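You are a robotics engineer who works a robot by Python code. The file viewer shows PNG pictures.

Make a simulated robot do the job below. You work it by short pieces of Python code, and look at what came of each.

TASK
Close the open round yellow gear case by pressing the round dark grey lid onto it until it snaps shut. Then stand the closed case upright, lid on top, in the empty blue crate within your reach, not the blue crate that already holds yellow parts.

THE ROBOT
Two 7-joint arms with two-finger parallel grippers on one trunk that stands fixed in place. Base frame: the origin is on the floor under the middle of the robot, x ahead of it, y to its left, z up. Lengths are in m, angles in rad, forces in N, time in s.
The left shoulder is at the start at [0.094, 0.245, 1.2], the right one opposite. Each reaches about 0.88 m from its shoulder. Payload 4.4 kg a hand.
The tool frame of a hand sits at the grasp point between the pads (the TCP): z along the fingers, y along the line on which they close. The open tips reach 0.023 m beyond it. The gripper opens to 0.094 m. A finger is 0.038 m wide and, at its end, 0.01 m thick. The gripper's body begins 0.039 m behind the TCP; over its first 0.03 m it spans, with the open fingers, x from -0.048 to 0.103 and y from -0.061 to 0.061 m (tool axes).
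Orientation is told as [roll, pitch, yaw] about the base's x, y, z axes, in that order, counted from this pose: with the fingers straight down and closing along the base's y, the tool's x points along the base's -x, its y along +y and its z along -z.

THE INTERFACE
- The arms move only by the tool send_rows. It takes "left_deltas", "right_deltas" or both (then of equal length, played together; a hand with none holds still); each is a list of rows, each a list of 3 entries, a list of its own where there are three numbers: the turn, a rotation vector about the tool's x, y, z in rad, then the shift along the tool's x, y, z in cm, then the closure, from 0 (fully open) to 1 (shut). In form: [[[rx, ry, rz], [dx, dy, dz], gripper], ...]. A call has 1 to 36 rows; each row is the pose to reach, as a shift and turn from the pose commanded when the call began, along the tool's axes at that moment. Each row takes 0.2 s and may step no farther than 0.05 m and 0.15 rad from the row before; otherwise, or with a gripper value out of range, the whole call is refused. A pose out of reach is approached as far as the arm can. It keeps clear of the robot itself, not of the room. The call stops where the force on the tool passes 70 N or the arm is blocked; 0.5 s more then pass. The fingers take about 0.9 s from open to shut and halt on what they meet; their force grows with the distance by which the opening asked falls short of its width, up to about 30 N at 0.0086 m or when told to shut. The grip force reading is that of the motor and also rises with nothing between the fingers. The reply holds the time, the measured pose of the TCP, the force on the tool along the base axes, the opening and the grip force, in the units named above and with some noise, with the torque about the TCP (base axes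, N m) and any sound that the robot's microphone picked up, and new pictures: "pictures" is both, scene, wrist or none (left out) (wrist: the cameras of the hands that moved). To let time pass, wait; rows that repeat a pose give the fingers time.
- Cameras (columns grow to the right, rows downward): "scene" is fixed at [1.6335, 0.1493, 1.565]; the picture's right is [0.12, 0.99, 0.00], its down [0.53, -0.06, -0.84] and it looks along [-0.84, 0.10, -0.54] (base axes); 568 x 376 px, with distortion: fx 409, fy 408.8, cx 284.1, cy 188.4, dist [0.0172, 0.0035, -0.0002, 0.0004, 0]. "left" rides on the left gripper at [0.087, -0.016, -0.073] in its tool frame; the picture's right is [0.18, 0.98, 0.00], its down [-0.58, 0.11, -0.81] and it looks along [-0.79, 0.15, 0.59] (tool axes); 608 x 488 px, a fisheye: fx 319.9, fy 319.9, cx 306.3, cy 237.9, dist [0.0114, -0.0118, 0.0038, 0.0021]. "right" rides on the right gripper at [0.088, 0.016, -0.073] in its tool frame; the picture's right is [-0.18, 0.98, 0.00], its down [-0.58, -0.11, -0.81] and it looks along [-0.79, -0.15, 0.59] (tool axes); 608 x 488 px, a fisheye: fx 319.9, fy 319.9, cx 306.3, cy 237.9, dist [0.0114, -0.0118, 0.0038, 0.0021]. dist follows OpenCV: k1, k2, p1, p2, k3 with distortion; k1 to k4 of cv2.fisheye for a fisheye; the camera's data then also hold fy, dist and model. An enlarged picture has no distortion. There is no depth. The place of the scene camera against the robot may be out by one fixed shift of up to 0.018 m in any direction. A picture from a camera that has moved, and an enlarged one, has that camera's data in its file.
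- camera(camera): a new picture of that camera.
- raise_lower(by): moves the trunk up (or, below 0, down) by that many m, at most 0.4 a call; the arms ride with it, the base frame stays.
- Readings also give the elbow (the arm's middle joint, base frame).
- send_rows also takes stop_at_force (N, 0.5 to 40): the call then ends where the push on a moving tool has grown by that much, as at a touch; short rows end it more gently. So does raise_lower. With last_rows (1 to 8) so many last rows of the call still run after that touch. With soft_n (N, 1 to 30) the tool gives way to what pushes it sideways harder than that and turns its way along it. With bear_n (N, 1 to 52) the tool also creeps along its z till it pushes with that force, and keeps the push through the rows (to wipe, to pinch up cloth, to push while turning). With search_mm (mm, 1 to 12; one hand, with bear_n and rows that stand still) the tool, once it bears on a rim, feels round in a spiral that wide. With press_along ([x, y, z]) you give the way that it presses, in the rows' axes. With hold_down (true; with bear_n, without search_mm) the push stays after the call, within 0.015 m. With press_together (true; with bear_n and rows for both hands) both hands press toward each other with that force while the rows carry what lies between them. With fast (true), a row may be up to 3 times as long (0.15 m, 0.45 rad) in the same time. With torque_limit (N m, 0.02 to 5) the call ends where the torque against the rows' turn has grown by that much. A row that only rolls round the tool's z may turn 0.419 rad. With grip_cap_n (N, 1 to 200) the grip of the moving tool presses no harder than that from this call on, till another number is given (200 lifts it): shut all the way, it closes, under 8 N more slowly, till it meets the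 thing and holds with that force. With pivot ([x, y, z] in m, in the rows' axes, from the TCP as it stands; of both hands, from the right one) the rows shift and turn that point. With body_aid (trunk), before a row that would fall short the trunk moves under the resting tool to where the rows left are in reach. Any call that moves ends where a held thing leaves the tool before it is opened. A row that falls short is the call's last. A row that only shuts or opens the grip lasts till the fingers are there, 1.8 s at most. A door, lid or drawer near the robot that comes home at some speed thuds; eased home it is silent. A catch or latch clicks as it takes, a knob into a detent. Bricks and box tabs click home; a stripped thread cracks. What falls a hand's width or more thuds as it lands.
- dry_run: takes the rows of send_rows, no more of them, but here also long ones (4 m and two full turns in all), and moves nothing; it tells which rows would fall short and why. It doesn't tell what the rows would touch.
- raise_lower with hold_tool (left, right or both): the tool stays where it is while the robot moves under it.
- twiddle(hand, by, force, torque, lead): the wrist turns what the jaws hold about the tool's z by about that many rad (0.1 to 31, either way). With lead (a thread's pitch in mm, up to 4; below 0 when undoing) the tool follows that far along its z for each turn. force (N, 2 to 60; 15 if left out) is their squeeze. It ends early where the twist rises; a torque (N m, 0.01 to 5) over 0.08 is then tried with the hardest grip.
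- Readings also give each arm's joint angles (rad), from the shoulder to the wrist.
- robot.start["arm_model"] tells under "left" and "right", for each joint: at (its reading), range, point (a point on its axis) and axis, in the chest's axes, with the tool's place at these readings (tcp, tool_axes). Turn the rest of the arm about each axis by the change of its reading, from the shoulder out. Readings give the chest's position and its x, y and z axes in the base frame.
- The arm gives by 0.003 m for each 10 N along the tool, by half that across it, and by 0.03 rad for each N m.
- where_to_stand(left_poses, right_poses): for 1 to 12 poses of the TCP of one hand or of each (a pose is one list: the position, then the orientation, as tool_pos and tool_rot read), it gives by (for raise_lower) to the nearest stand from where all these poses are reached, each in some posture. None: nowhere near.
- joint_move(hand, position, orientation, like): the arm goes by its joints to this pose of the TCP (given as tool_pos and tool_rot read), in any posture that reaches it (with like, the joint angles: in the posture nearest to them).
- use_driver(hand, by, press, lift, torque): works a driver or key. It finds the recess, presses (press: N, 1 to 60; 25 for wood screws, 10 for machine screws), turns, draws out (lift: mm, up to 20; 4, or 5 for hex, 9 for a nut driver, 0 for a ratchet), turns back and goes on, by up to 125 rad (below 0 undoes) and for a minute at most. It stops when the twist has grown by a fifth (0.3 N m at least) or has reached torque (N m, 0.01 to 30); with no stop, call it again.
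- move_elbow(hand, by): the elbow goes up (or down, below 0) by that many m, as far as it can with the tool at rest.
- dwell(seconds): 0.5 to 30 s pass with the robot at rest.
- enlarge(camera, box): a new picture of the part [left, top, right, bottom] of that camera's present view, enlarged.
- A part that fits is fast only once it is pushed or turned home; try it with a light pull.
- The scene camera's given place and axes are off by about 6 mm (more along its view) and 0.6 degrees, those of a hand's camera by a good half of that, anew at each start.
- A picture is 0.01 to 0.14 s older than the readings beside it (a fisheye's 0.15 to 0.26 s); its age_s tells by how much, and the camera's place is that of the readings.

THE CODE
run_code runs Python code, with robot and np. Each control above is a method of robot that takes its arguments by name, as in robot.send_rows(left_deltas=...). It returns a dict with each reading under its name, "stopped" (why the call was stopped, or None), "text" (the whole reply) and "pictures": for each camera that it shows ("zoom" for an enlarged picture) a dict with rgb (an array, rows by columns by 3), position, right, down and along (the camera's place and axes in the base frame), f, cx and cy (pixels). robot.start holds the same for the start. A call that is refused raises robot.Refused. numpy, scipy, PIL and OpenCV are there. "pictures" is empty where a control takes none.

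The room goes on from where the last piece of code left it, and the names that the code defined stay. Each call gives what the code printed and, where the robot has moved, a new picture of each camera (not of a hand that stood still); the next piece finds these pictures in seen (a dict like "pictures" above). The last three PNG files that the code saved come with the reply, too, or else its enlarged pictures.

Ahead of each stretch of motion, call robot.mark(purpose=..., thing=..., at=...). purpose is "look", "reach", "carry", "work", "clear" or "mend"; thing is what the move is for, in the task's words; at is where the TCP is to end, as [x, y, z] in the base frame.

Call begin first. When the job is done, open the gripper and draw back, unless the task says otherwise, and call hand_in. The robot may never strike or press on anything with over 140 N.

Request:
begin()

```text
The code runs in /workdir/runs/start0.
time_s: 0.0
left_tool_pos: [0.3469, 0.376, 1.0521]
left_tool_rot: [0.001, 0.001, 0.0]
left_contact_force: [0.3, 0.5, 0.0]
left_torque: [-0.02, 0.03, 0.02]
left_opening: 0.0943
left_gripper_force: 0.1
left_joint angles: [-0.243, 1.576, 0.459, 2.508, 1.618, -1.573, 0.873]
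left_elbow: [0.0991, 0.6198, 1.2111]
right_tool_pos: [0.5096, -0.3359, 1.1011]
right_tool_rot: [0.0, -0.001, 0.0]
right_contact_force: [0.4, 0.8, 0.0]
right_torque: [-0.01, -0.01, 0.0]
right_opening: 0.094
right_gripper_force: 0.1
right_joint angles: [1.162, 1.553, -0.813, 2.135, -1.429, 1.597, -2.251]
right_elbow: [0.2673, -0.5835, 1.2493]
trunk travel left (down, up): [-0.211, 0.177]
chest position: [0.0787, 0.0001, 1.2019]
chest axes: [[0.9821, 0.0002, -0.1882], [-0.0002, 1.0, 0.0], [0.1882, 0.0, 0.9821]]
at 0 s; pictures: scene, right, left
```

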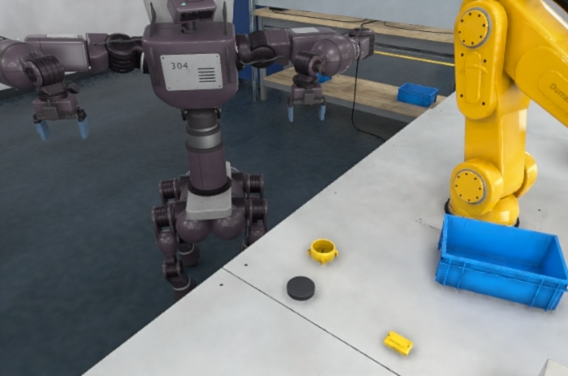

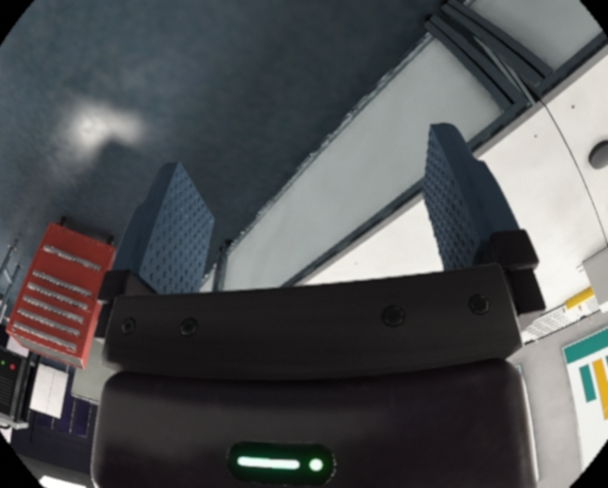

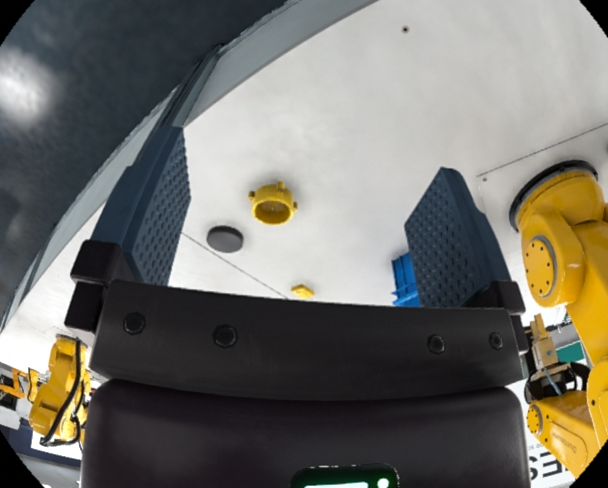

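```python
import json
from PIL import Image
print(robot.start.keys())
for k,v in robot.start['pictures'].items():
    print(k,{a:(b if a!='rgb' else b.shape) for a,b in v.items()})
print(robot.start['arm_model'])
z1=robot.enlarge(camera='scene',box=[270,225,360,315])
z2=robot.enlarge(camera='left',box=[195,165,315,265])
z3=robot.enlarge(camera='scene',box=[408,190,568,330])
for z in (z1,z2,z3):
    print(z['text'])
    print({a:(b if a!='rgb' else b.shape) for a,b in z['pictures']['zoom'].items()})
```

```text
dict_keys(['stopped', 'text', 'time_s', 'left_tool_pos', 'left_tool_rot', 'left_contact_force', 'left_torque', 'left_opening', 'left_gripper_force', 'left_joint angles', 'left_elbow', 'right_tool_pos', 'right_tool_rot', 'right_contact_force', 'right_torque', 'right_opening', 'right_gripper_force', 'right_joint angles', 'right_elbow', 'trunk travel left (down, up)', 'chest position', 'chest axes', 'pictures', 'arm_model'])
scene {'position': array([1.6335, 0.1493, 1.565 ]), 'right': array([0.1168, 0.9932, 0.    ]), 'down': array([ 0.5344, -0.0629, -0.8429]), 'along': array([-0.8371,  0.0985, -0.5381]), 'f': 409.0, 'cx': 284.1, 'cy': 188.4, 'fy': 408.8, 'dist': array([ 0.0172,  0.0035, -0.0002,  0.0004,  0.    ]), 'model': 'radial', 'age_s': 0.097, 'rgb': (376, 568, 3)}
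right {'position': array([ 0.4232, -0.3185,  1.1729]), 'right': array([0.1838, 0.983 , 0.002 ]), 'down': array([ 0.5814, -0.1104,  0.8061]), 'along': array([ 0.7926, -0.147 , -0.5917]), 'f': 319.9, 'cx': 306.3, 'cy': 237.9, 'fy': 319.9, 'dist': array([ 0.0114, -0.0118,  0.0038,  0.0021]), 'model': 'fisheye', 'age_s': 0.227, 'rgb': (488, 608, 3)}
left {'position': array([0.2593, 0.3592, 1.1228]), 'right': array([-0.185 ,  0.9827,  0.0017]), 'down': array([0.5812, 0.1081, 0.8066]), 'along': array([ 0.7924,  0.1502, -0.5912]), 'f': 319.9, 'cx': 306.3, 'cy': 237.9, 'fy': 319.9, 'dist': array([ 0.0114, -0.0118,  0.0038,  0.0021]), 'model': 'fisheye', 'age_s': 0.232, 'rgb': (488, 608, 3)}
{'left': {'at': [-0.24173, 1.57586, 0.4592, 2.50804, 1.61827, -1.57341, 0.87266], 'range': [[-1.15192, 2.96706], [-0.40143, 2.56563], [-2.56563, 2.56563], [0.03491, 2.51327], [-2.86234, 2.86234], [-2.00713, 2.00713], [-3.00197, 3.00197]], 'point': [[0.02, 0.1708, 0.0], [0.0148, 0.2446, 0.0006], [0.007, 0.3566, 0.0021], [0.0195, 0.6201, 0.0127], [0.1129, 0.5558, 0.0324], [0.2612, 0.3759, 0.0614], [0.2716, 0.3759, 0.0074]], 'axis': [[0.0, -0.9553, -0.2955], [0.9709, 0.0708, -0.2288], [0.0696, -0.9975, -0.0132], [0.225, 0.0286, -0.9739], [-0.6314, 0.7656, -0.1234], [-0.7519, -0.6433, -0.1439], [-0.1879, 0.0, 0.9822]], 'slides': [False, False, False, False, False, False, False], 'tcp': [0.2917, 0.3759, -0.0977], 'tool_axes': [[-0.9822, -0.0007, -0.1879], [-0.0007, 1.0, -0.0001], [0.1879, 0.0, -0.9822]]}, 'right': {'at': [1.16169, 1.55282, -0.81367, 2.13401, -1.42942, 1.59645, -2.25147], 'range': [[-1.15192, 2.96706], [-0.40143, 2.56563], [-2.56563, 2.56563], [0.03491, 2.51327], [-2.86234, 2.86234], [-2.00713, 2.00713], [-3.00197, 3.00197]], 'point': [[0.02, -0.1708, 0.0], [0.04, -0.2409, 0.0126],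 [0.0723, -0.3469, 0.0308], [0.1762, -0.5842, 0.0818], [0.267, -0.5182, 0.1067], [0.4112, -0.3357, 0.1405], [0.4216, -0.3357, 0.0865]], 'axis': [[0.0, -0.9553, 0.2955], [-0.3978, -0.2711, -0.8765], [0.2868, -0.9442, 0.1619], [-0.3094, 0.0686, 0.9484], [0.6135, 0.7765, 0.144], [-0.7629, 0.6298, -0.1459], [0.1882, 0.0004, -0.9821]], 'slides': [False, False, False, False, False, False, False], 'tcp': [0.4417, -0.3356, -0.0186], 'tool_axes': [[-0.9821, 0.0008, -0.1882], [0.0007, 1.0, 0.0006], [0.1882, 0.0004, -0.9821]]}}
4.19 times; it has an f, cx and cy of its own
{'position': array([1.6335, 0.1493, 1.565 ]), 'right': array([0.1168, 0.9932, 0.    ]), 'down': array([ 0.5344, -0.0629, -0.8429]), 'along': array([-0.8371,  0.0985, -0.5381]), 'f': 1713.3, 'cx': 154.5, 'cy': -153.4, 'age_s': 0.097, 'rgb': (377, 568, 3)}
4.80 times; it has an f, cx and cy of its own
{'position': array([0.2593, 0.3592, 1.1228]), 'right': array([-0.185 ,  0.9827,  0.0017]), 'down': array([0.5812, 0.1081, 0.8066]), 'along': array([ 0.7924,  0.1502, -0.5912]), 'f': 1534.2, 'cx': 565.3, 'cy': 421.4, 'age_s': 0.232, 'rgb': (608, 608, 3)}
2.70 times; it has an f, cx and cy of its own
{'position': array([1.6335, 0.1493, 1.565 ]), 'right': array([0.1168, 0.9932, 0.    ]), 'down': array([ 0.5344, -0.0629, -0.8429]), 'along': array([-0.8371,  0.0985, -0.5381]), 'f': 1103.9, 'cx': -199.9, 'cy': -4.4, 'age_s': 0.097, 'rgb': (377, 568, 3)}
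at 0 s; pictures: 002_zoom.png, 003_zoom.png, 004_zoom.png
```

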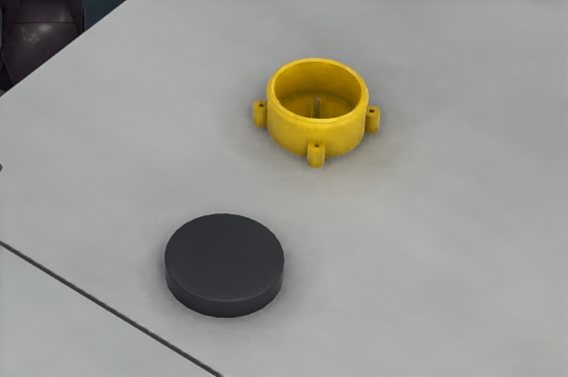

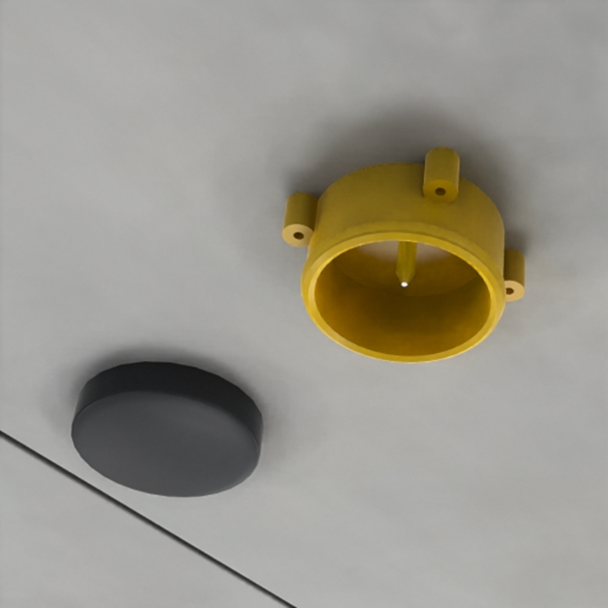

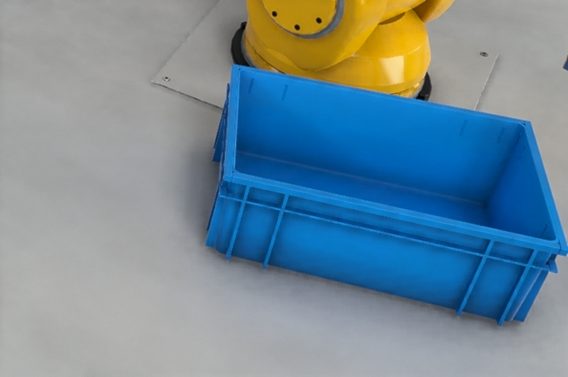

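```python
import cv2
from scipy.spatial.transform import Rotation as Rot
from scipy.optimize import least_squares
def ray(c,u,v):
    if c.get('model')=='fisheye':
        K=np.array([[c['f'],0,c['cx']],[0,c['fy'],c['cy']],[0,0,1.]])
        x,y=cv2.fisheye.undistortPoints(np.array([[[u,v]]],float),K,np.array(c['dist'],float))[0,0]
    elif c.get('model')=='radial':
        K=np.array([[c['f'],0,c['cx']],[0,c['fy'],c['cy']],[0,0,1.]])
        x,y=cv2.undistortPoints(np.array([[[u,v]]],float),K,np.array(c['dist'],float))[0,0]
    else:
        x,y=(u-c['cx'])/c['f'],(v-c['cy'])/c['f']
    d=x*c['right']+y*c['down']+c['along']
    return np.array(c['position']),d/np.linalg.norm(d)
def proj(c,P):
    P=np.atleast_2d(P)-c['position']
    X=np.stack([P@c['right'],P@c['down'],P@c['along']],1)
    if c.get('model')=='fisheye':
        K=np.array([[c['f'],0,c['cx']],[0,c['fy'],c['cy']],[0,0,1.]])
        return cv2.fisheye.projectPoints(X[None],np.zeros(3),np.zeros(3),K,np.array(c['dist'],float))[0][0]
    if c.get('model')=='radial':
        K=np.array([[c['f'],0,c['cx']],[0,c['fy'],c['cy']],[0,0,1.]])
        return cv2.projectPoints(X,np.zeros(3),np.zeros(3),K,np.array(c['dist'],float))[0][:,0]
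    return np.stack([X[:,0]/X[:,2]*c['f']+c['cx'],X[:,1]/X[:,2]*c['f']+c['cy']],1)
def tri(rs):
    A=np.zeros((3,3));b=np.zeros(3)
    for o,d in rs:
        M=np.eye(3)-np.outer(d,d);A+=M;b+=M@o
    p=np.linalg.solve(A,b)
    return p,[np.linalg.norm(np.cross(p-o,d)) for o,d in rs]
def onz(c,u,v,z):
    o,d=ray(c,u,v);return o+d*(z-o[2])/d[2]
Z1,Z2,Z3=[z['pictures']['zoom'] for z in (z1,z2,z3)]
print('lid',tri([ray(Z1,224,257),ray(Z2,166,444)]))
print('case',tri([ray(Z1,317.5,91),ray(Z2,403,297)]))
print('pin',tri([ray(Z1,317,97),ray(Z2,404,284)]))
S=robot.start['pictures']
a=robot.enlarge(camera='scene',box=[280,232,346,306])['pictures']['zoom']
b=robot.enlarge(camera='right',box=[560,120,608,190])['pictures']['zoom']
c=robot.enlarge(camera='left',box=[360,220,480,320])['pictures']['zoom']
```

```text
lid (array([0.83710127, 0.28881884, 0.72833222]), [np.float64(0.0003662989930300722), np.float64(0.0003662989930300624)])
case (array([0.69924179, 0.37969469, 0.74474636]), [np.float64(0.0010873263017312995), np.float64(0.001087326301731245)])
pin (array([0.69881615, 0.37969099, 0.73866117]), [np.float64(0.001052797364053403), np.float64(0.0010527973640533296)])
at 0 s; pictures: 005_zoom.png, 006_zoom.png, 007_zoom.png
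```

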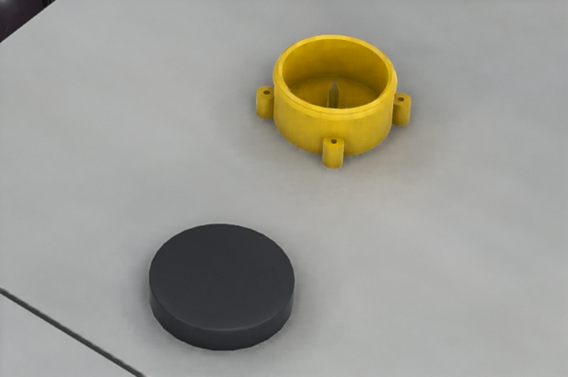

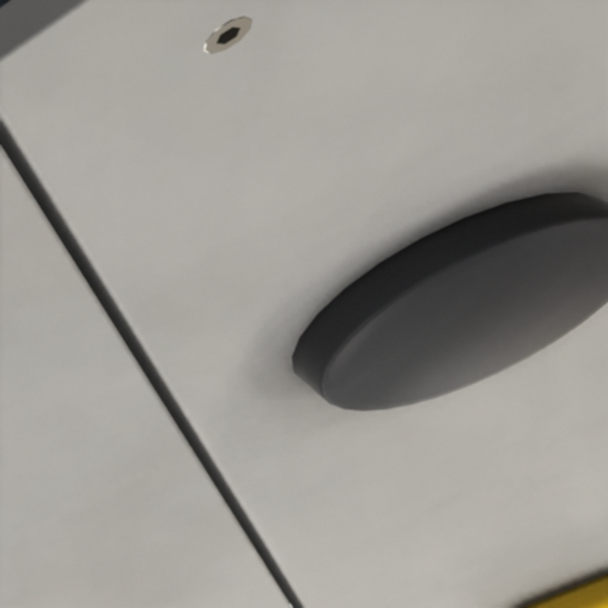

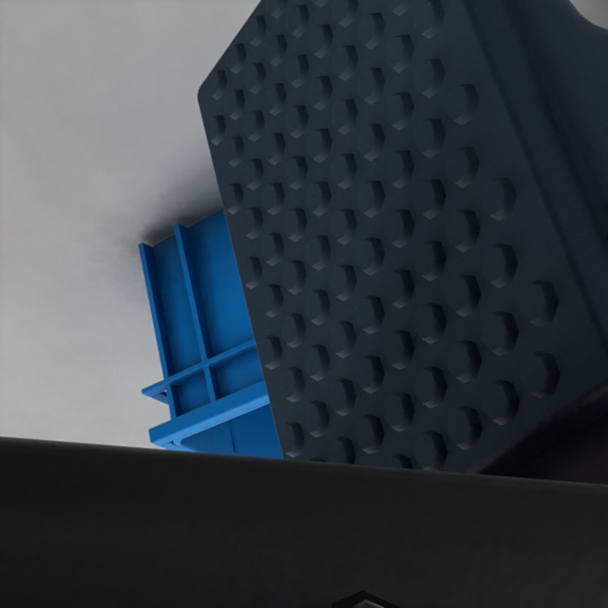

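```python
def up(c,box,s=3,name='t.png',pts=None):
    im=Image.fromarray(c['rgb']).crop(box); im=im.resize((im.width*s,im.height*s),Image.BICUBIC)
    A=np.array(im)
    if pts is not None:
        for p in pts:
            cv2.circle(A,(int(round((p[0]+.5-box[0])*s-.5)),int(round((p[1]+.5-box[1])*s-.5))),1,(255,0,0),-1)
    Image.fromarray(A).save(name)
def circ(cx,cy,z,r,n=48):
    t=np.linspace(0,2*np.pi,n,endpoint=False)
    return np.stack([cx+r*np.cos(t),cy+r*np.sin(t),np.full(n,z)],1)
P=np.vstack([circ(.8371,.2888,.7283,.0392),circ(.8371,.2888,.712,.0392),circ(.6992,.3797,.7447,.036),circ(.6992,.3797,.708,.036)])
up(a,(120,10,440,370),3,'a.png',proj(a,P))
up(Z2,(50,120,550,520),2,'b.png',proj(Z2,P))
for zt in (0.80,0.83,0.86):
    C=[onz(Z3,*p,zt) for p in [(233,65),(530,121),(567,250),(223,178)]]
    print(zt,np.round(C,3).tolist(),[round(np.linalg.norm(C[i]-C[(i+1)%4]),3) for i in range(4)])
print([onz(Z3,*p,0.71) for p in [(207,246),(522,322)]])
print(tri([ray(Z3,223,178),ray(c,150,431)]))
print(tri([ray(Z3,207,246),ray(c,139,243)]))
```

```text
0.8 [[0.653, 0.776, 0.8], [0.79, 1.052, 0.8], [0.972, 0.958, 0.8], [0.838, 0.679, 0.8]] [np.float64(0.308), np.float64(0.206), np.float64(0.31), np.float64(0.209)]
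0.83 [[0.691, 0.751, 0.83], [0.823, 1.017, 0.83], [0.998, 0.926, 0.83], [0.87, 0.658, 0.83]] [np.float64(0.296), np.float64(0.198), np.float64(0.298), np.float64(0.201)]
0.86 [[0.73, 0.727, 0.86], [0.856, 0.981, 0.86], [1.024, 0.894, 0.86], [0.901, 0.637, 0.86]] [np.float64(0.284), np.float64(0.19), np.float64(0.286), np.float64(0.193)]
[array([0.84470171, 0.67724751, 0.71      ]), array([0.97898893, 0.94140306, 0.71      ])]
(array([0.86039487, 0.66754944, 0.82492885]), [np.float64(0.005201969220431094), np.float64(0.005201969220431144)])
(array([0.84979183, 0.67676425, 0.71787937]), [np.float64(0.003740024898015399), np.float64(0.0037400248980153966)])
at 0 s; pictures: a.png, b.png
```

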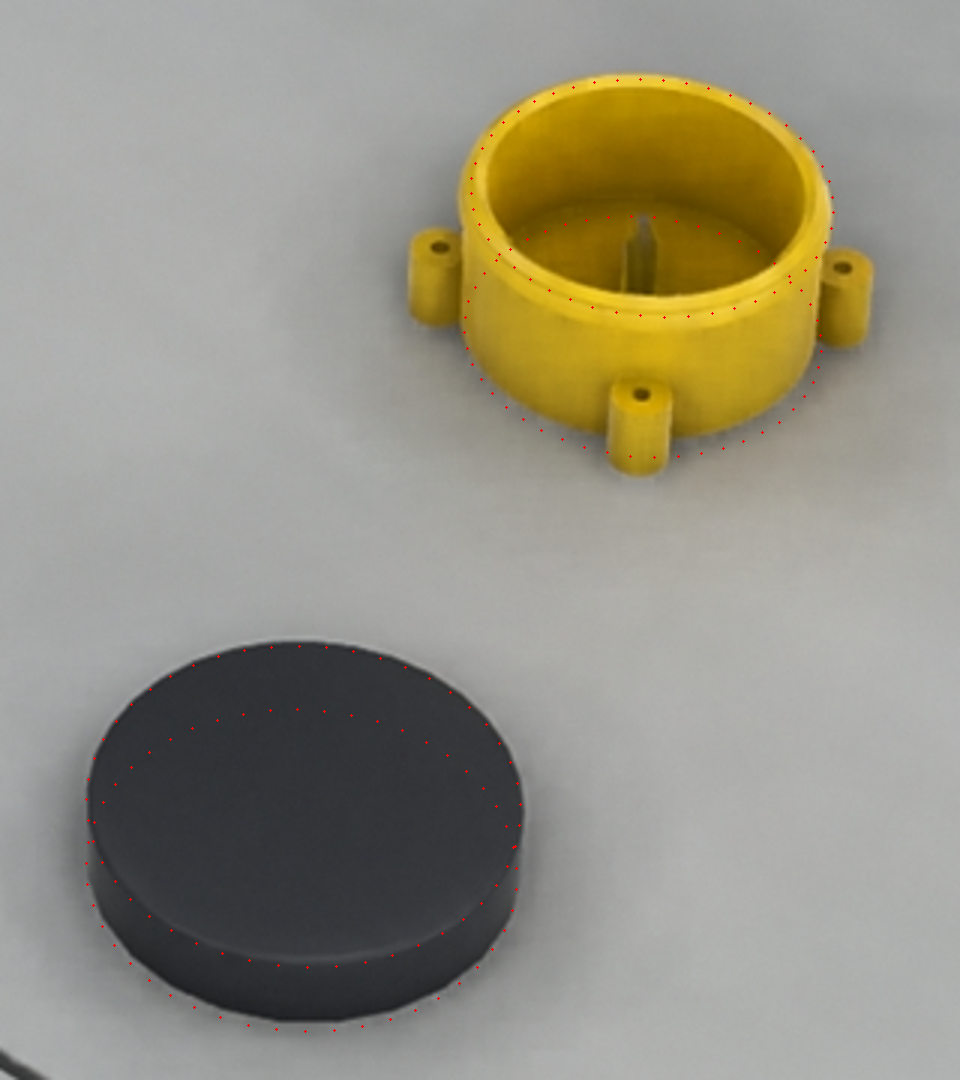

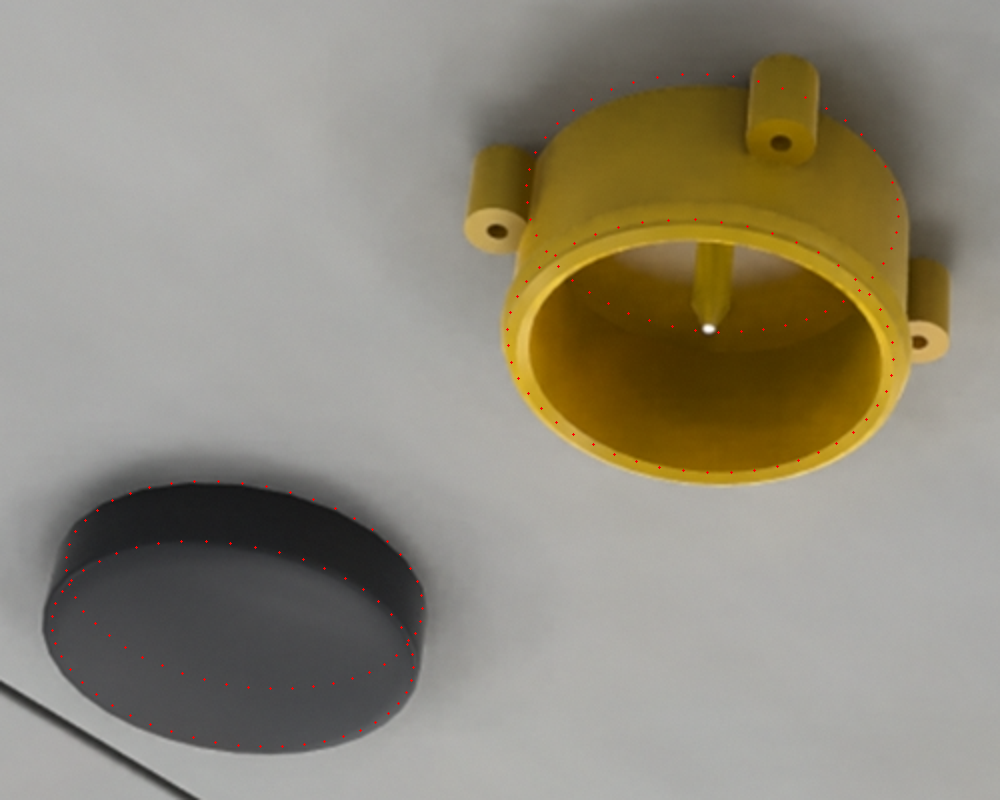

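```python
for yaw in (0,0.3,0.6,0.9,1.1,-0.45):
    out=[]
    for name,p in [('lid',[.835,.29,.735]),('case',[.699,.38,.755]),('crate',[.815,.775,.76]),('crateup',[.815,.775,.90]),('cratec',[.845,.838,.76])]:
        r=robot.where_to_stand(left_poses=[p+[0,0,yaw]])
        out.append((name,r['text']))
    print(yaw,out)
e=robot.enlarge(camera='scene',box=[380,60,460,120])
e=robot.enlarge(camera='left',box=[470,280,608,440])
e=robot.enlarge(camera='right',box=[500,230,608,350])
```

```text
0 [('lid', 'by: -0.2'), ('case', 'by: -0.1'), ('crate', 'by: None'), ('crateup', 'by: None'), ('cratec', 'by: None')]
0.3 [('lid', 'by: -0.2'), ('case', 'by: -0.1'), ('crate', 'by: None'), ('crateup', 'by: None'), ('cratec', 'by: None')]
0.6 [('lid', 'by: -0.2'), ('case', 'by: -0.1'), ('crate', 'by: None'), ('crateup', 'by: None'), ('cratec', 'by: None')]
0.9 [('lid', 'by: -0.2'), ('case', 'by: -0.1'), ('crate', 'by: None'), ('crateup', 'by: None'), ('cratec', 'by: None')]
1.1 [('lid', 'by: -0.2'), ('case', 'by: -0.1'), ('crate', 'by: None'), ('crateup', 'by: None'), ('cratec', 'by: None')]
-0.45 [('lid', 'by: -0.2'), ('case', 'by: -0.1'), ('crate', 'by: None'), ('crateup', 'by: None'), ('cratec', 'by: None')]
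at 0 s; pictures: scene, 038_zoom.png, 039_zoom.png, 040_zoom.png
```

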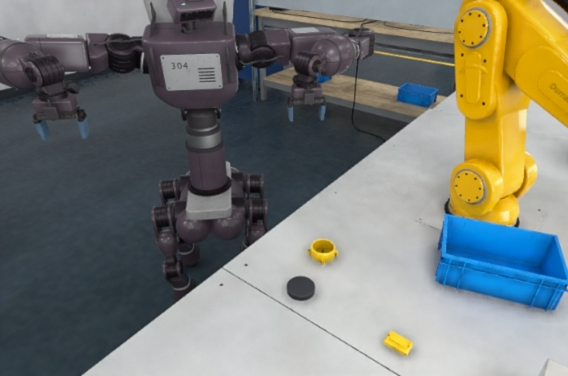

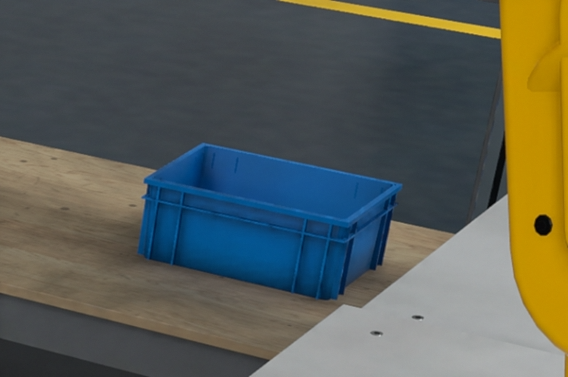

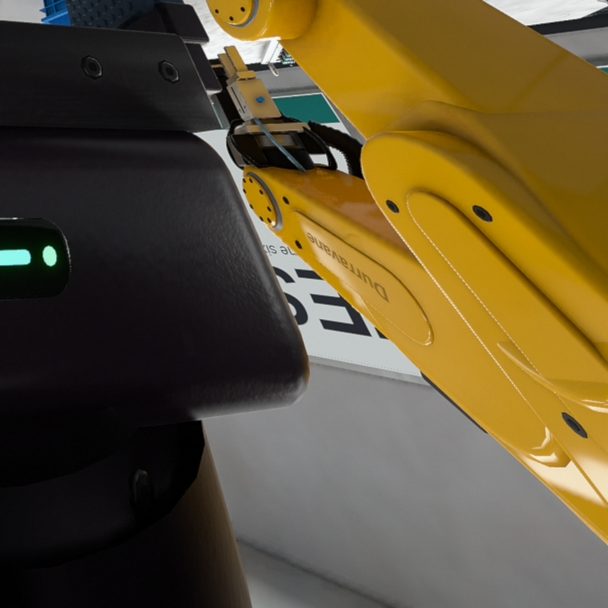

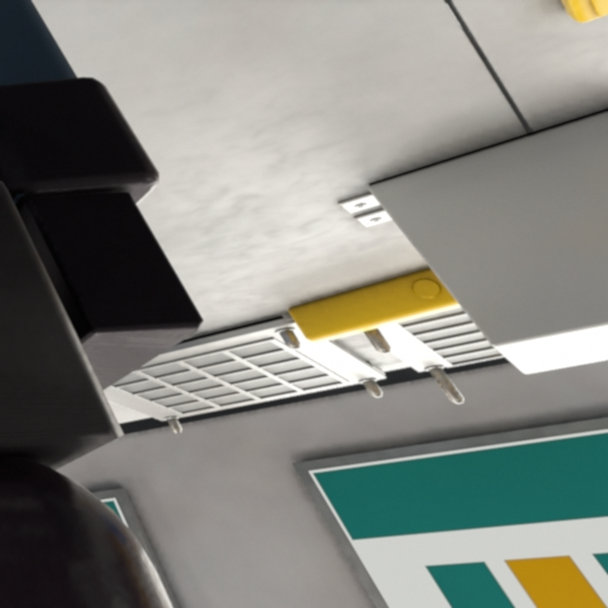

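```python
R0=np.diag([-1.,1,-1])
def rpy2R(r): return Rot.from_euler('xyz',r).as_matrix()@R0
def R2rpy(R): return Rot.from_matrix(R@R0.T).as_euler('xyz')
def wts(p,rpy):
    r=robot.where_to_stand(left_poses=[[float(x) for x in p]+[float(x) for x in rpy]])
    return r.get('by')
r=robot.where_to_stand(left_poses=[[.7,.38,.75,0,0,0]]);print({k:v for k,v in r.items() if k!='pictures'})
def maxreach(o,d,rpy,lo=0.,hi=.5):
    o=np.array(o);d=np.array(d)
    by=wts(o+lo*d,rpy)
    if by is None: return None
    for i in range(7):
        m=(lo+hi)/2
        b=wts(o+m*d,rpy)
        if b is None: hi=m
        else: lo=m;by=b
    return np.round(o+lo*d,3),by
for ang in (0,0.75,1.3):
    d=np.array([np.cos(ang),np.sin(ang),0]);o=np.array([.15,.245,.755])+.5*d
    print(ang,maxreach(o,d,[0,0,ang]))
ang=.72;d=np.array([np.cos(ang),np.sin(ang),0]);o=np.array([.15,.245,.755])+.5*d
for t in (0.3,0.6,0.9):
    print(t,maxreach(o,d,[0,-t,ang]),maxreach(o,d,[0,t,ang-np.pi]))
```

```text
{'stopped': None, 'text': 'by: -0.1', 'by': -0.1}
0 (array([0.916, 0.245, 0.755]), -0.2)
0.75 (array([0.693, 0.751, 0.755]), -0.2)
1.3 (array([0.337, 0.919, 0.755]), -0.2)
0.3 (array([0.743, 0.765, 0.755]), -0.2) (array([0.743, 0.765, 0.755]), -0.2)
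0.6 (array([0.773, 0.791, 0.755]), -0.2) (array([0.773, 0.791, 0.755]), -0.2)
0.9 (array([0.796, 0.812, 0.755]), -0.2) (array([0.796, 0.812, 0.755]), -0.2)
at 0 s; pictures: scene
```

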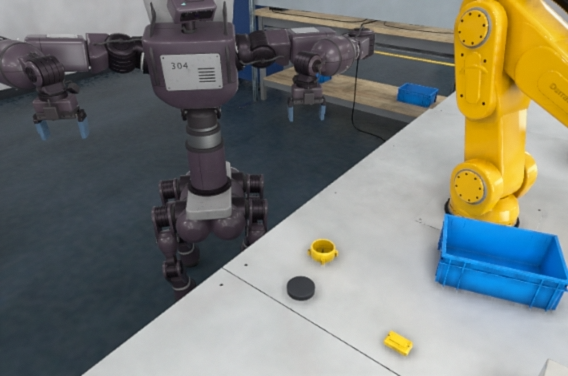

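```python
g1=robot.enlarge(camera='scene',box=[10,45,110,145])['pictures']['zoom']
g2=robot.enlarge(camera='scene',box=[262,30,357,125])['pictures']['zoom']
g3=robot.enlarge(camera='scene',box=[420,205,500,290])['pictures']['zoom']
up(g1,(60,0,500,377),2,'a.png');up(g2,(60,0,560,377),2,'b.png');up(g3,(60,0,560,377),2,'c.png')
```

```text
at 0 s; pictures: a.png, b.png, c.png
```

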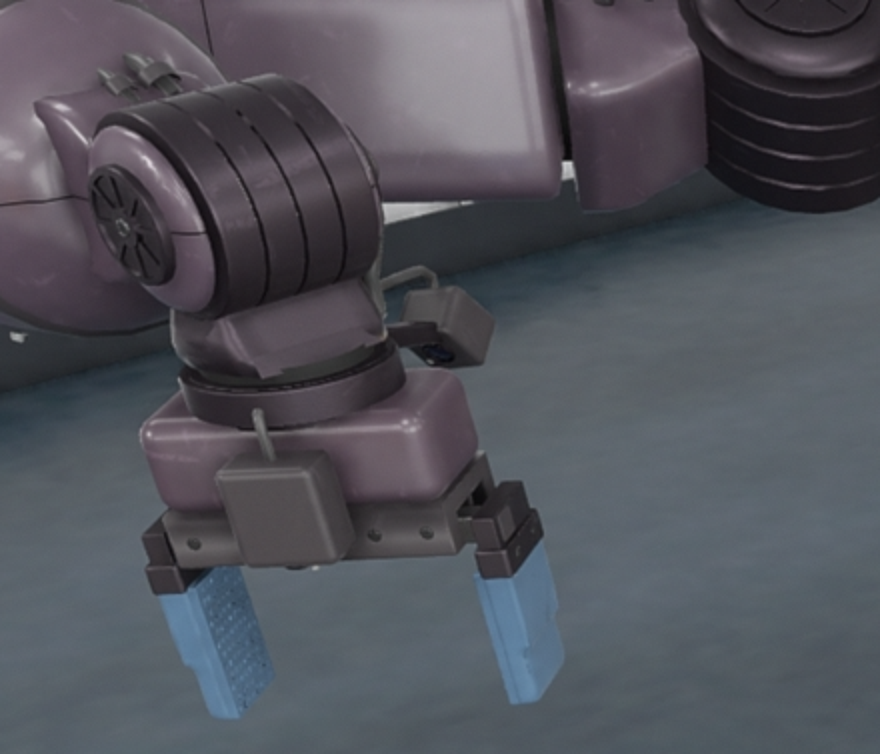

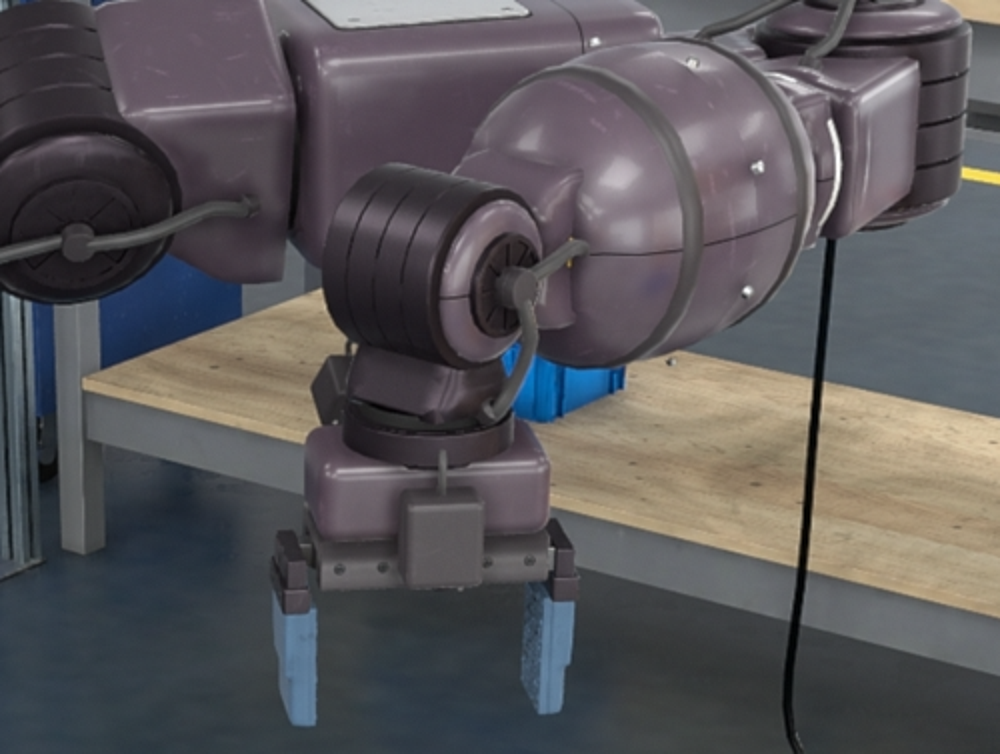

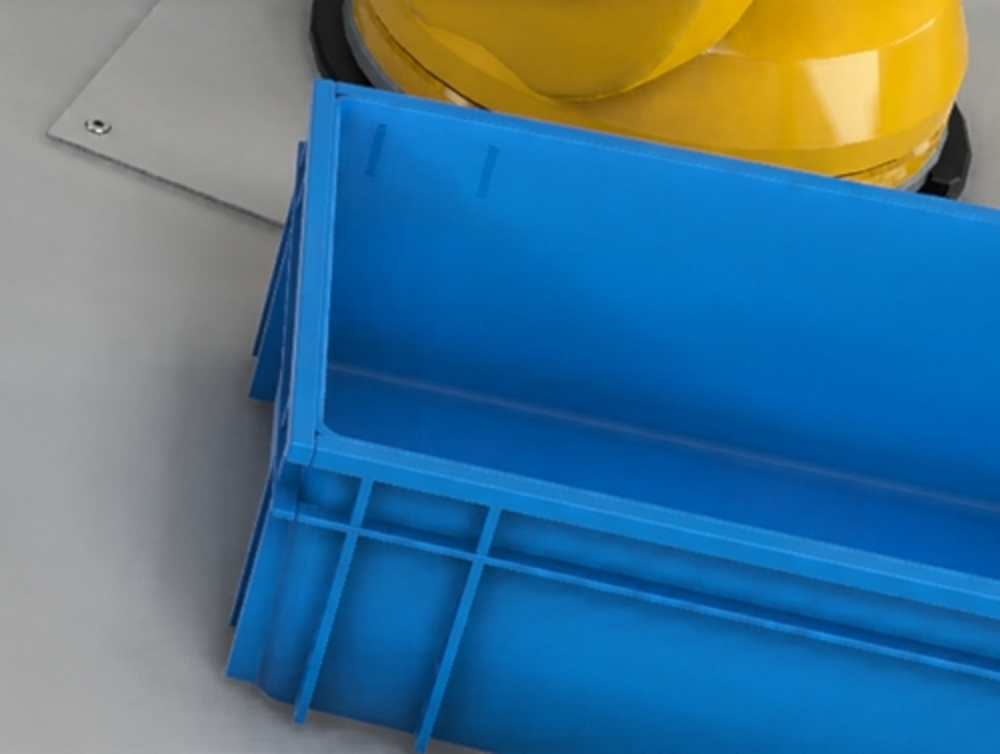

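```python
def boxedges(x0,x1,y0,y1,z0,z1,n=10):
    P=[]
    for t in np.linspace(0,1,n):
        for y in (y0,y1):
            for z in (z0,z1): P.append([x0+(x1-x0)*t,y,z])
        for x in (x0,x1):
            for z in (z0,z1): P.append([x,y0+(y1-y0)*t,z])
            for y in (y0,y1): P.append([x,y,z0+(z1-z0)*t])
    return np.array(P)
M=np.vstack([boxedges(-.019,.019,.047,.057,-.03,.023),boxedges(-.019,.019,-.057,-.047,-.03,.023),boxedges(-.028,.028,-.05,.05,-.095,-.06),boxedges(-.048,-.028,-.016,.016,-.085,-.05),circ(0,0,-.11,.035)])
st=robot.start
for g,h,n,bx in ((g1,'right','a.png',(60,0,500,377)),(g2,'left','b.png',(60,0,560,377))):
    W=np.array(st[h+'_tool_pos'])+M@rpy2R(st[h+'_tool_rot']).T
    up(g,bx,3,n,proj(g,W))
```

```text
at 0 s; pictures: a.png, b.png
```

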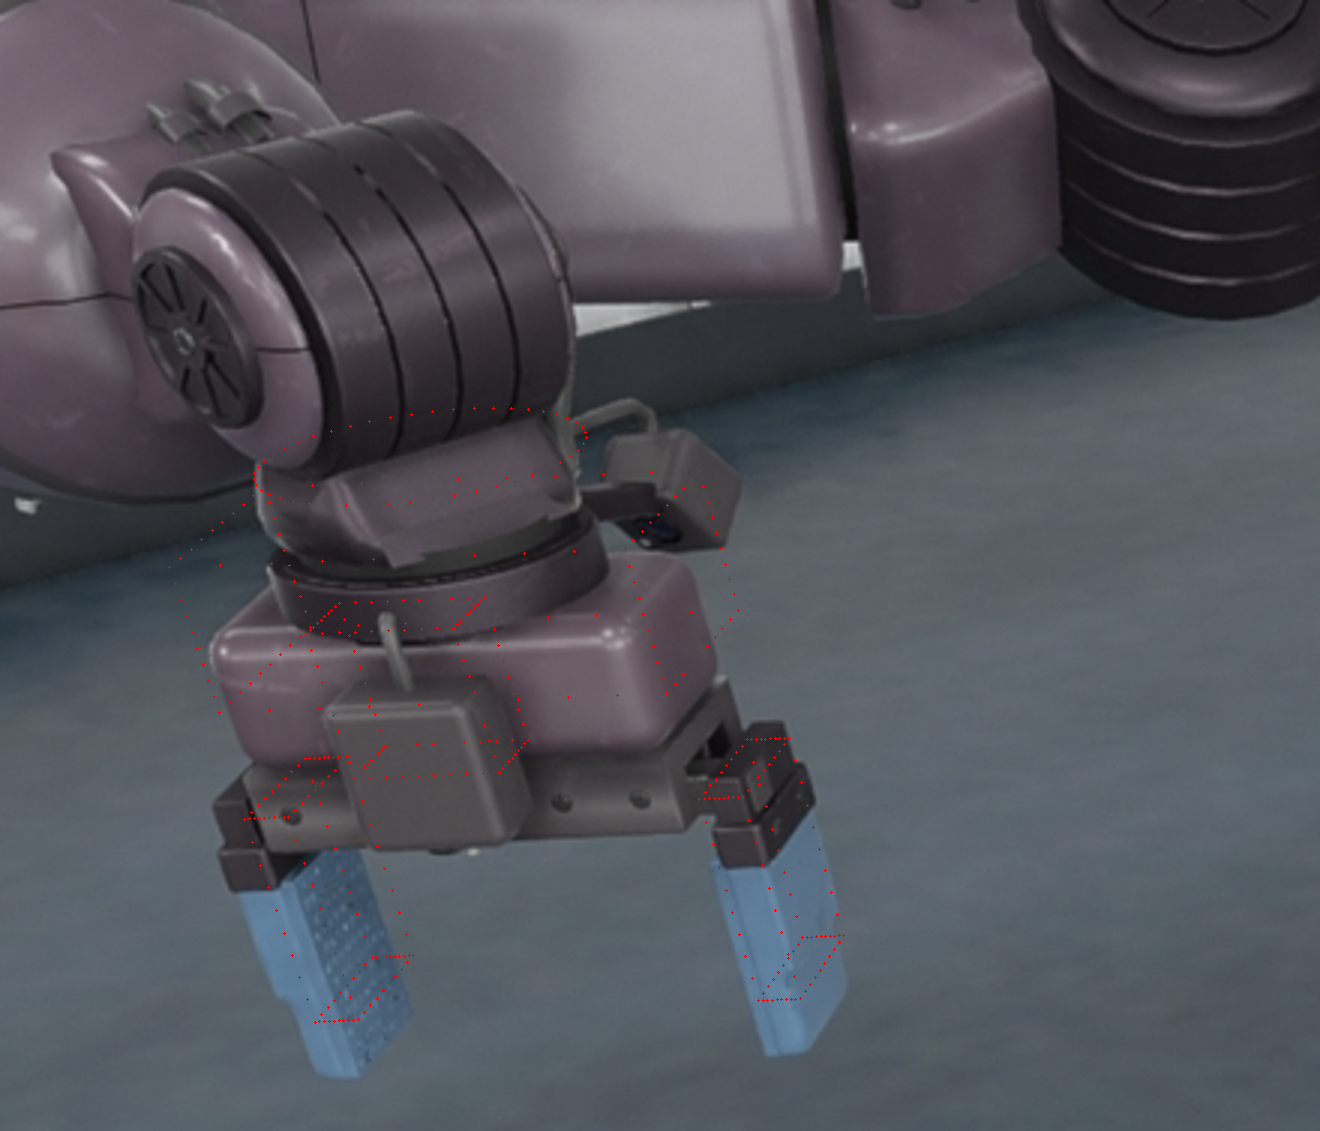

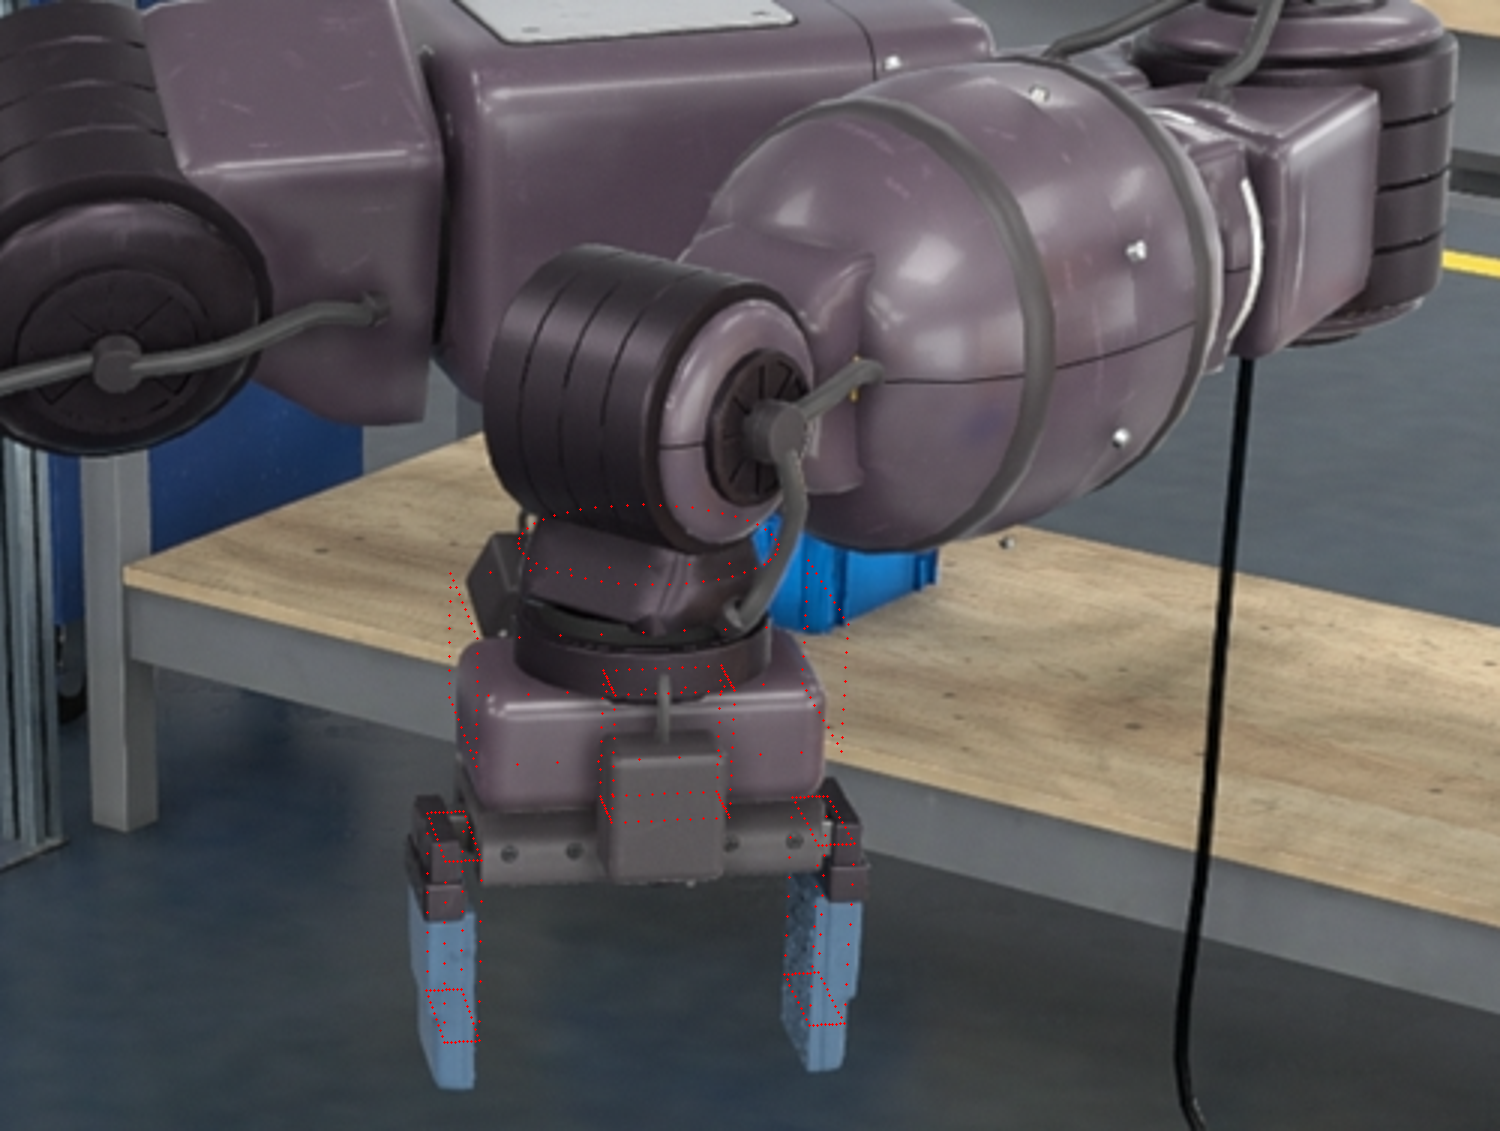

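```python
def corr(c,sh=None):
    c=dict(c); c['position']=np.array(c['position'])+(SH if sh is None else sh); return c
SH=-0.0132*S['scene']['down']+0.0005*S['scene']['right']
print('lid',tri([ray(corr(Z1),224,257),ray(Z2,166,444)]))
print('case',tri([ray(corr(Z1),317.5,91),ray(Z2,403,297)]))
print('rim',tri([ray(corr(g3),60+288/2,443/2),ray(c,150,441)]))
print('foot',tri([ray(corr(g3),60+226/2,676/2),ray(c,139,243)]))
for zt in (0.83,0.84):
    C=[onz(corr(Z3),*p,zt) for p in [(233,65),(530,121),(567,250),(223,178)]]
    print(zt,np.round(C,3).tolist(),[round(np.linalg.norm(C[i]-C[(i+1)%4]),3) for i in range(4)])
    print(' g3',[np.round(onz(corr(g3),60+u/2,v/2,zt),4) for u,v in [(315,80),(288,443),(337,97),(323,430)]])
zt=.722
print('plate',[np.round(onz(corr(Z3),*p,zt),3) for p in [(151,82),(222,108),(498,55),(476,110),(218,0),(231,50),(432,88)]])
print('edge',[np.round(onz(corr(S['scene']),*p,zt),3) for p in [(85,375),(222,268),(440,103),(398,345)]])
e=robot.enlarge(camera='scene',box=[380,0,568,250])
e=robot.enlarge(camera='left',box=[440,130,600,290])
```

```text
lid (array([0.82644406, 0.29045509, 0.73565069]), [np.float64(0.0006953721380694232), np.float64(0.0006953721380695218)])
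case (array([0.689536  , 0.38043555, 0.75338942]), [np.float64(0.00015793593957927975), np.float64(0.00015793593957922066)])
rim (array([0.85299685, 0.66628042, 0.8365956 ]), [np.float64(0.0008626129895055196), np.float64(0.000862612989505494)])
foot (array([0.84092215, 0.67470831, 0.72561981]), [np.float64(0.0005137590947643221), np.float64(0.0005137590947644384)])
0.83 [[0.67, 0.762, 0.83], [0.803, 1.031, 0.83], [0.982, 0.939, 0.83], [0.851, 0.667, 0.83]] [np.float64(0.301), np.float64(0.201), np.float64(0.302), np.float64(0.204)]
 g3 [array([0.6693, 0.7611, 0.83  ]), array([0.8468, 0.6698, 0.83  ]), array([0.6797, 0.7642, 0.83  ]), array([0.8424, 0.683 , 0.83  ])]
0.84 [[0.683, 0.753, 0.84], [0.815, 1.019, 0.84], [0.99, 0.929, 0.84], [0.861, 0.66, 0.84]] [np.float64(0.297), np.float64(0.198), np.float64(0.298), np.float64(0.202)]
 g3 [array([0.6821, 0.7529, 0.84  ]), array([0.8572, 0.6629, 0.84  ]), array([0.6923, 0.756 , 0.84  ]), array([0.8529, 0.6759, 0.84  ])]
plate [array([0.555, 0.729, 0.722]), array([0.616, 0.796, 0.722]), array([0.551, 1.209, 0.722]), array([0.657, 1.107, 0.722]), array([0.379, 0.899, 0.722]), array([0.499, 0.862, 0.722]), array([0.608, 1.079, 0.722])]
edge [array([ 1.022, -0.23 ,  0.722]), array([0.713, 0.072, 0.722]), array([-0.502,  1.301,  0.722]), array([1.03 , 0.498, 0.722])]
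at 0 s; pictures: 119_zoom.png, 120_zoom.png
```

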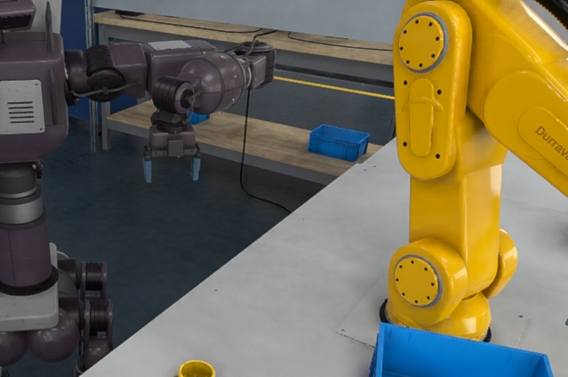

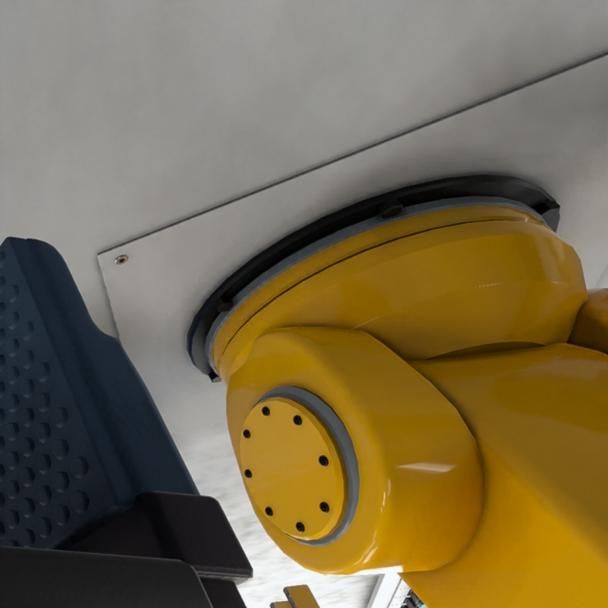

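```python
last=robot.start
def pose(r=None):
    r=r or last
    return np.array(r['left_tool_pos']),rpy2R(r['left_tool_rot'])
def show(r):
    print('\n'.join(l for l in r['text'].split('\n') if not l.startswith('right_')))
def rows_from(poses,grips,p0=None,Rr=None):
    if p0 is None: p0,Rr=pose()
    out=[]
    for (p,R),g in zip(poses,grips):
        out.append([Rot.from_matrix(Rr.T@R).as_rotvec().tolist(),(100*Rr.T@(np.array(p)-p0)).tolist(),float(g)])
    return out
def ease(n):
    t=np.arange(1,n+1)/n
    return t*t*(3-2*t)
def line(p1,R1,n,p0=None,Rr=None):
    if p0 is None: p0,Rr=pose()
    w=Rot.from_matrix(Rr.T@R1).as_rotvec()
    return [(p0+(np.array(p1)-p0)*s,Rr@Rot.from_rotvec(w*s).as_matrix()) for s in ease(n)]
def send(rows,**k):
    global last
    r=robot.send_rows(left_deltas=rows,**k); last=r; show(r); return r
tgt=[0.58,0.36,1.08]
rows=rows_from(line(tgt,rpy2R([0,0,0]),9),[0]*9)
print(robot.dry_run(left_deltas=rows)['text'])
robot.mark(purpose='reach',thing='round dark grey lid',at=tgt)
r=send(rows)
```

```text
every row is in reach
time_s: 2.5
left_tool_pos: [0.5809, 0.3599, 1.0792]
left_tool_rot: [0.001, 0.002, 0.0]
left_contact_force: [0.3, -0.7, 0.5]
left_torque: [0.02, -0.01, -0.02]
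left_opening: 0.0943
left_gripper_force: 0.0
left_joint angles: [-0.763, 2.463, 0.703, 1.751, 2.138, -1.049, 0.506]
left_elbow: [0.2952, 0.4847, 1.3983]
left joints allow a turn about the tool's z of: [3.491, -2.443]
trunk travel left (down, up): [-0.211, 0.177]
chest position: [0.0786, -0.0001, 1.2018]
chest axes: [[0.9821, 0.0, -0.1883], [0.0001, 1.0, 0.0002], [0.1883, -0.0002, 0.9821]]
at 2 s; pictures: scene, left
```

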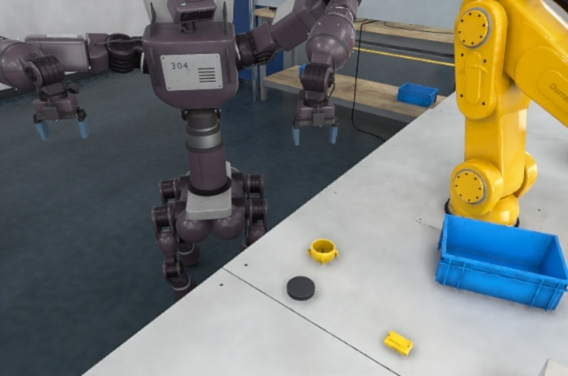

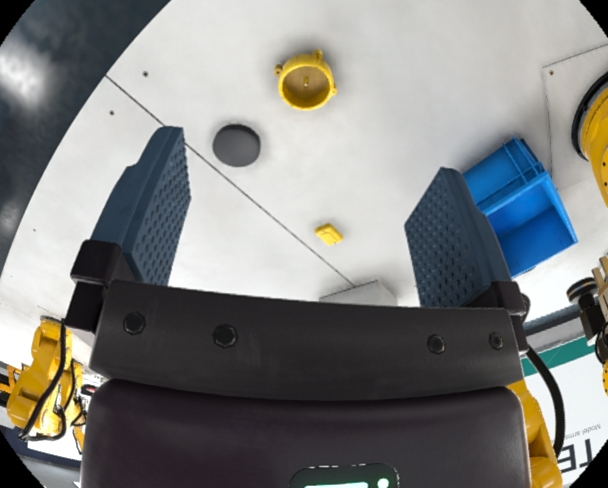

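```python
V1=seen['left']; st1=last
V1case=robot.enlarge(camera='left',box=[255,30,357,132])['pictures']['zoom']
V1lid=robot.enlarge(camera='left',box=[186,95,288,197])['pictures']['zoom']
V1crate=robot.enlarge(camera='left',box=[450,125,600,285])['pictures']['zoom']
```

```text
at 2 s; pictures: 124_zoom.png, 125_zoom.png, 126_zoom.png
```

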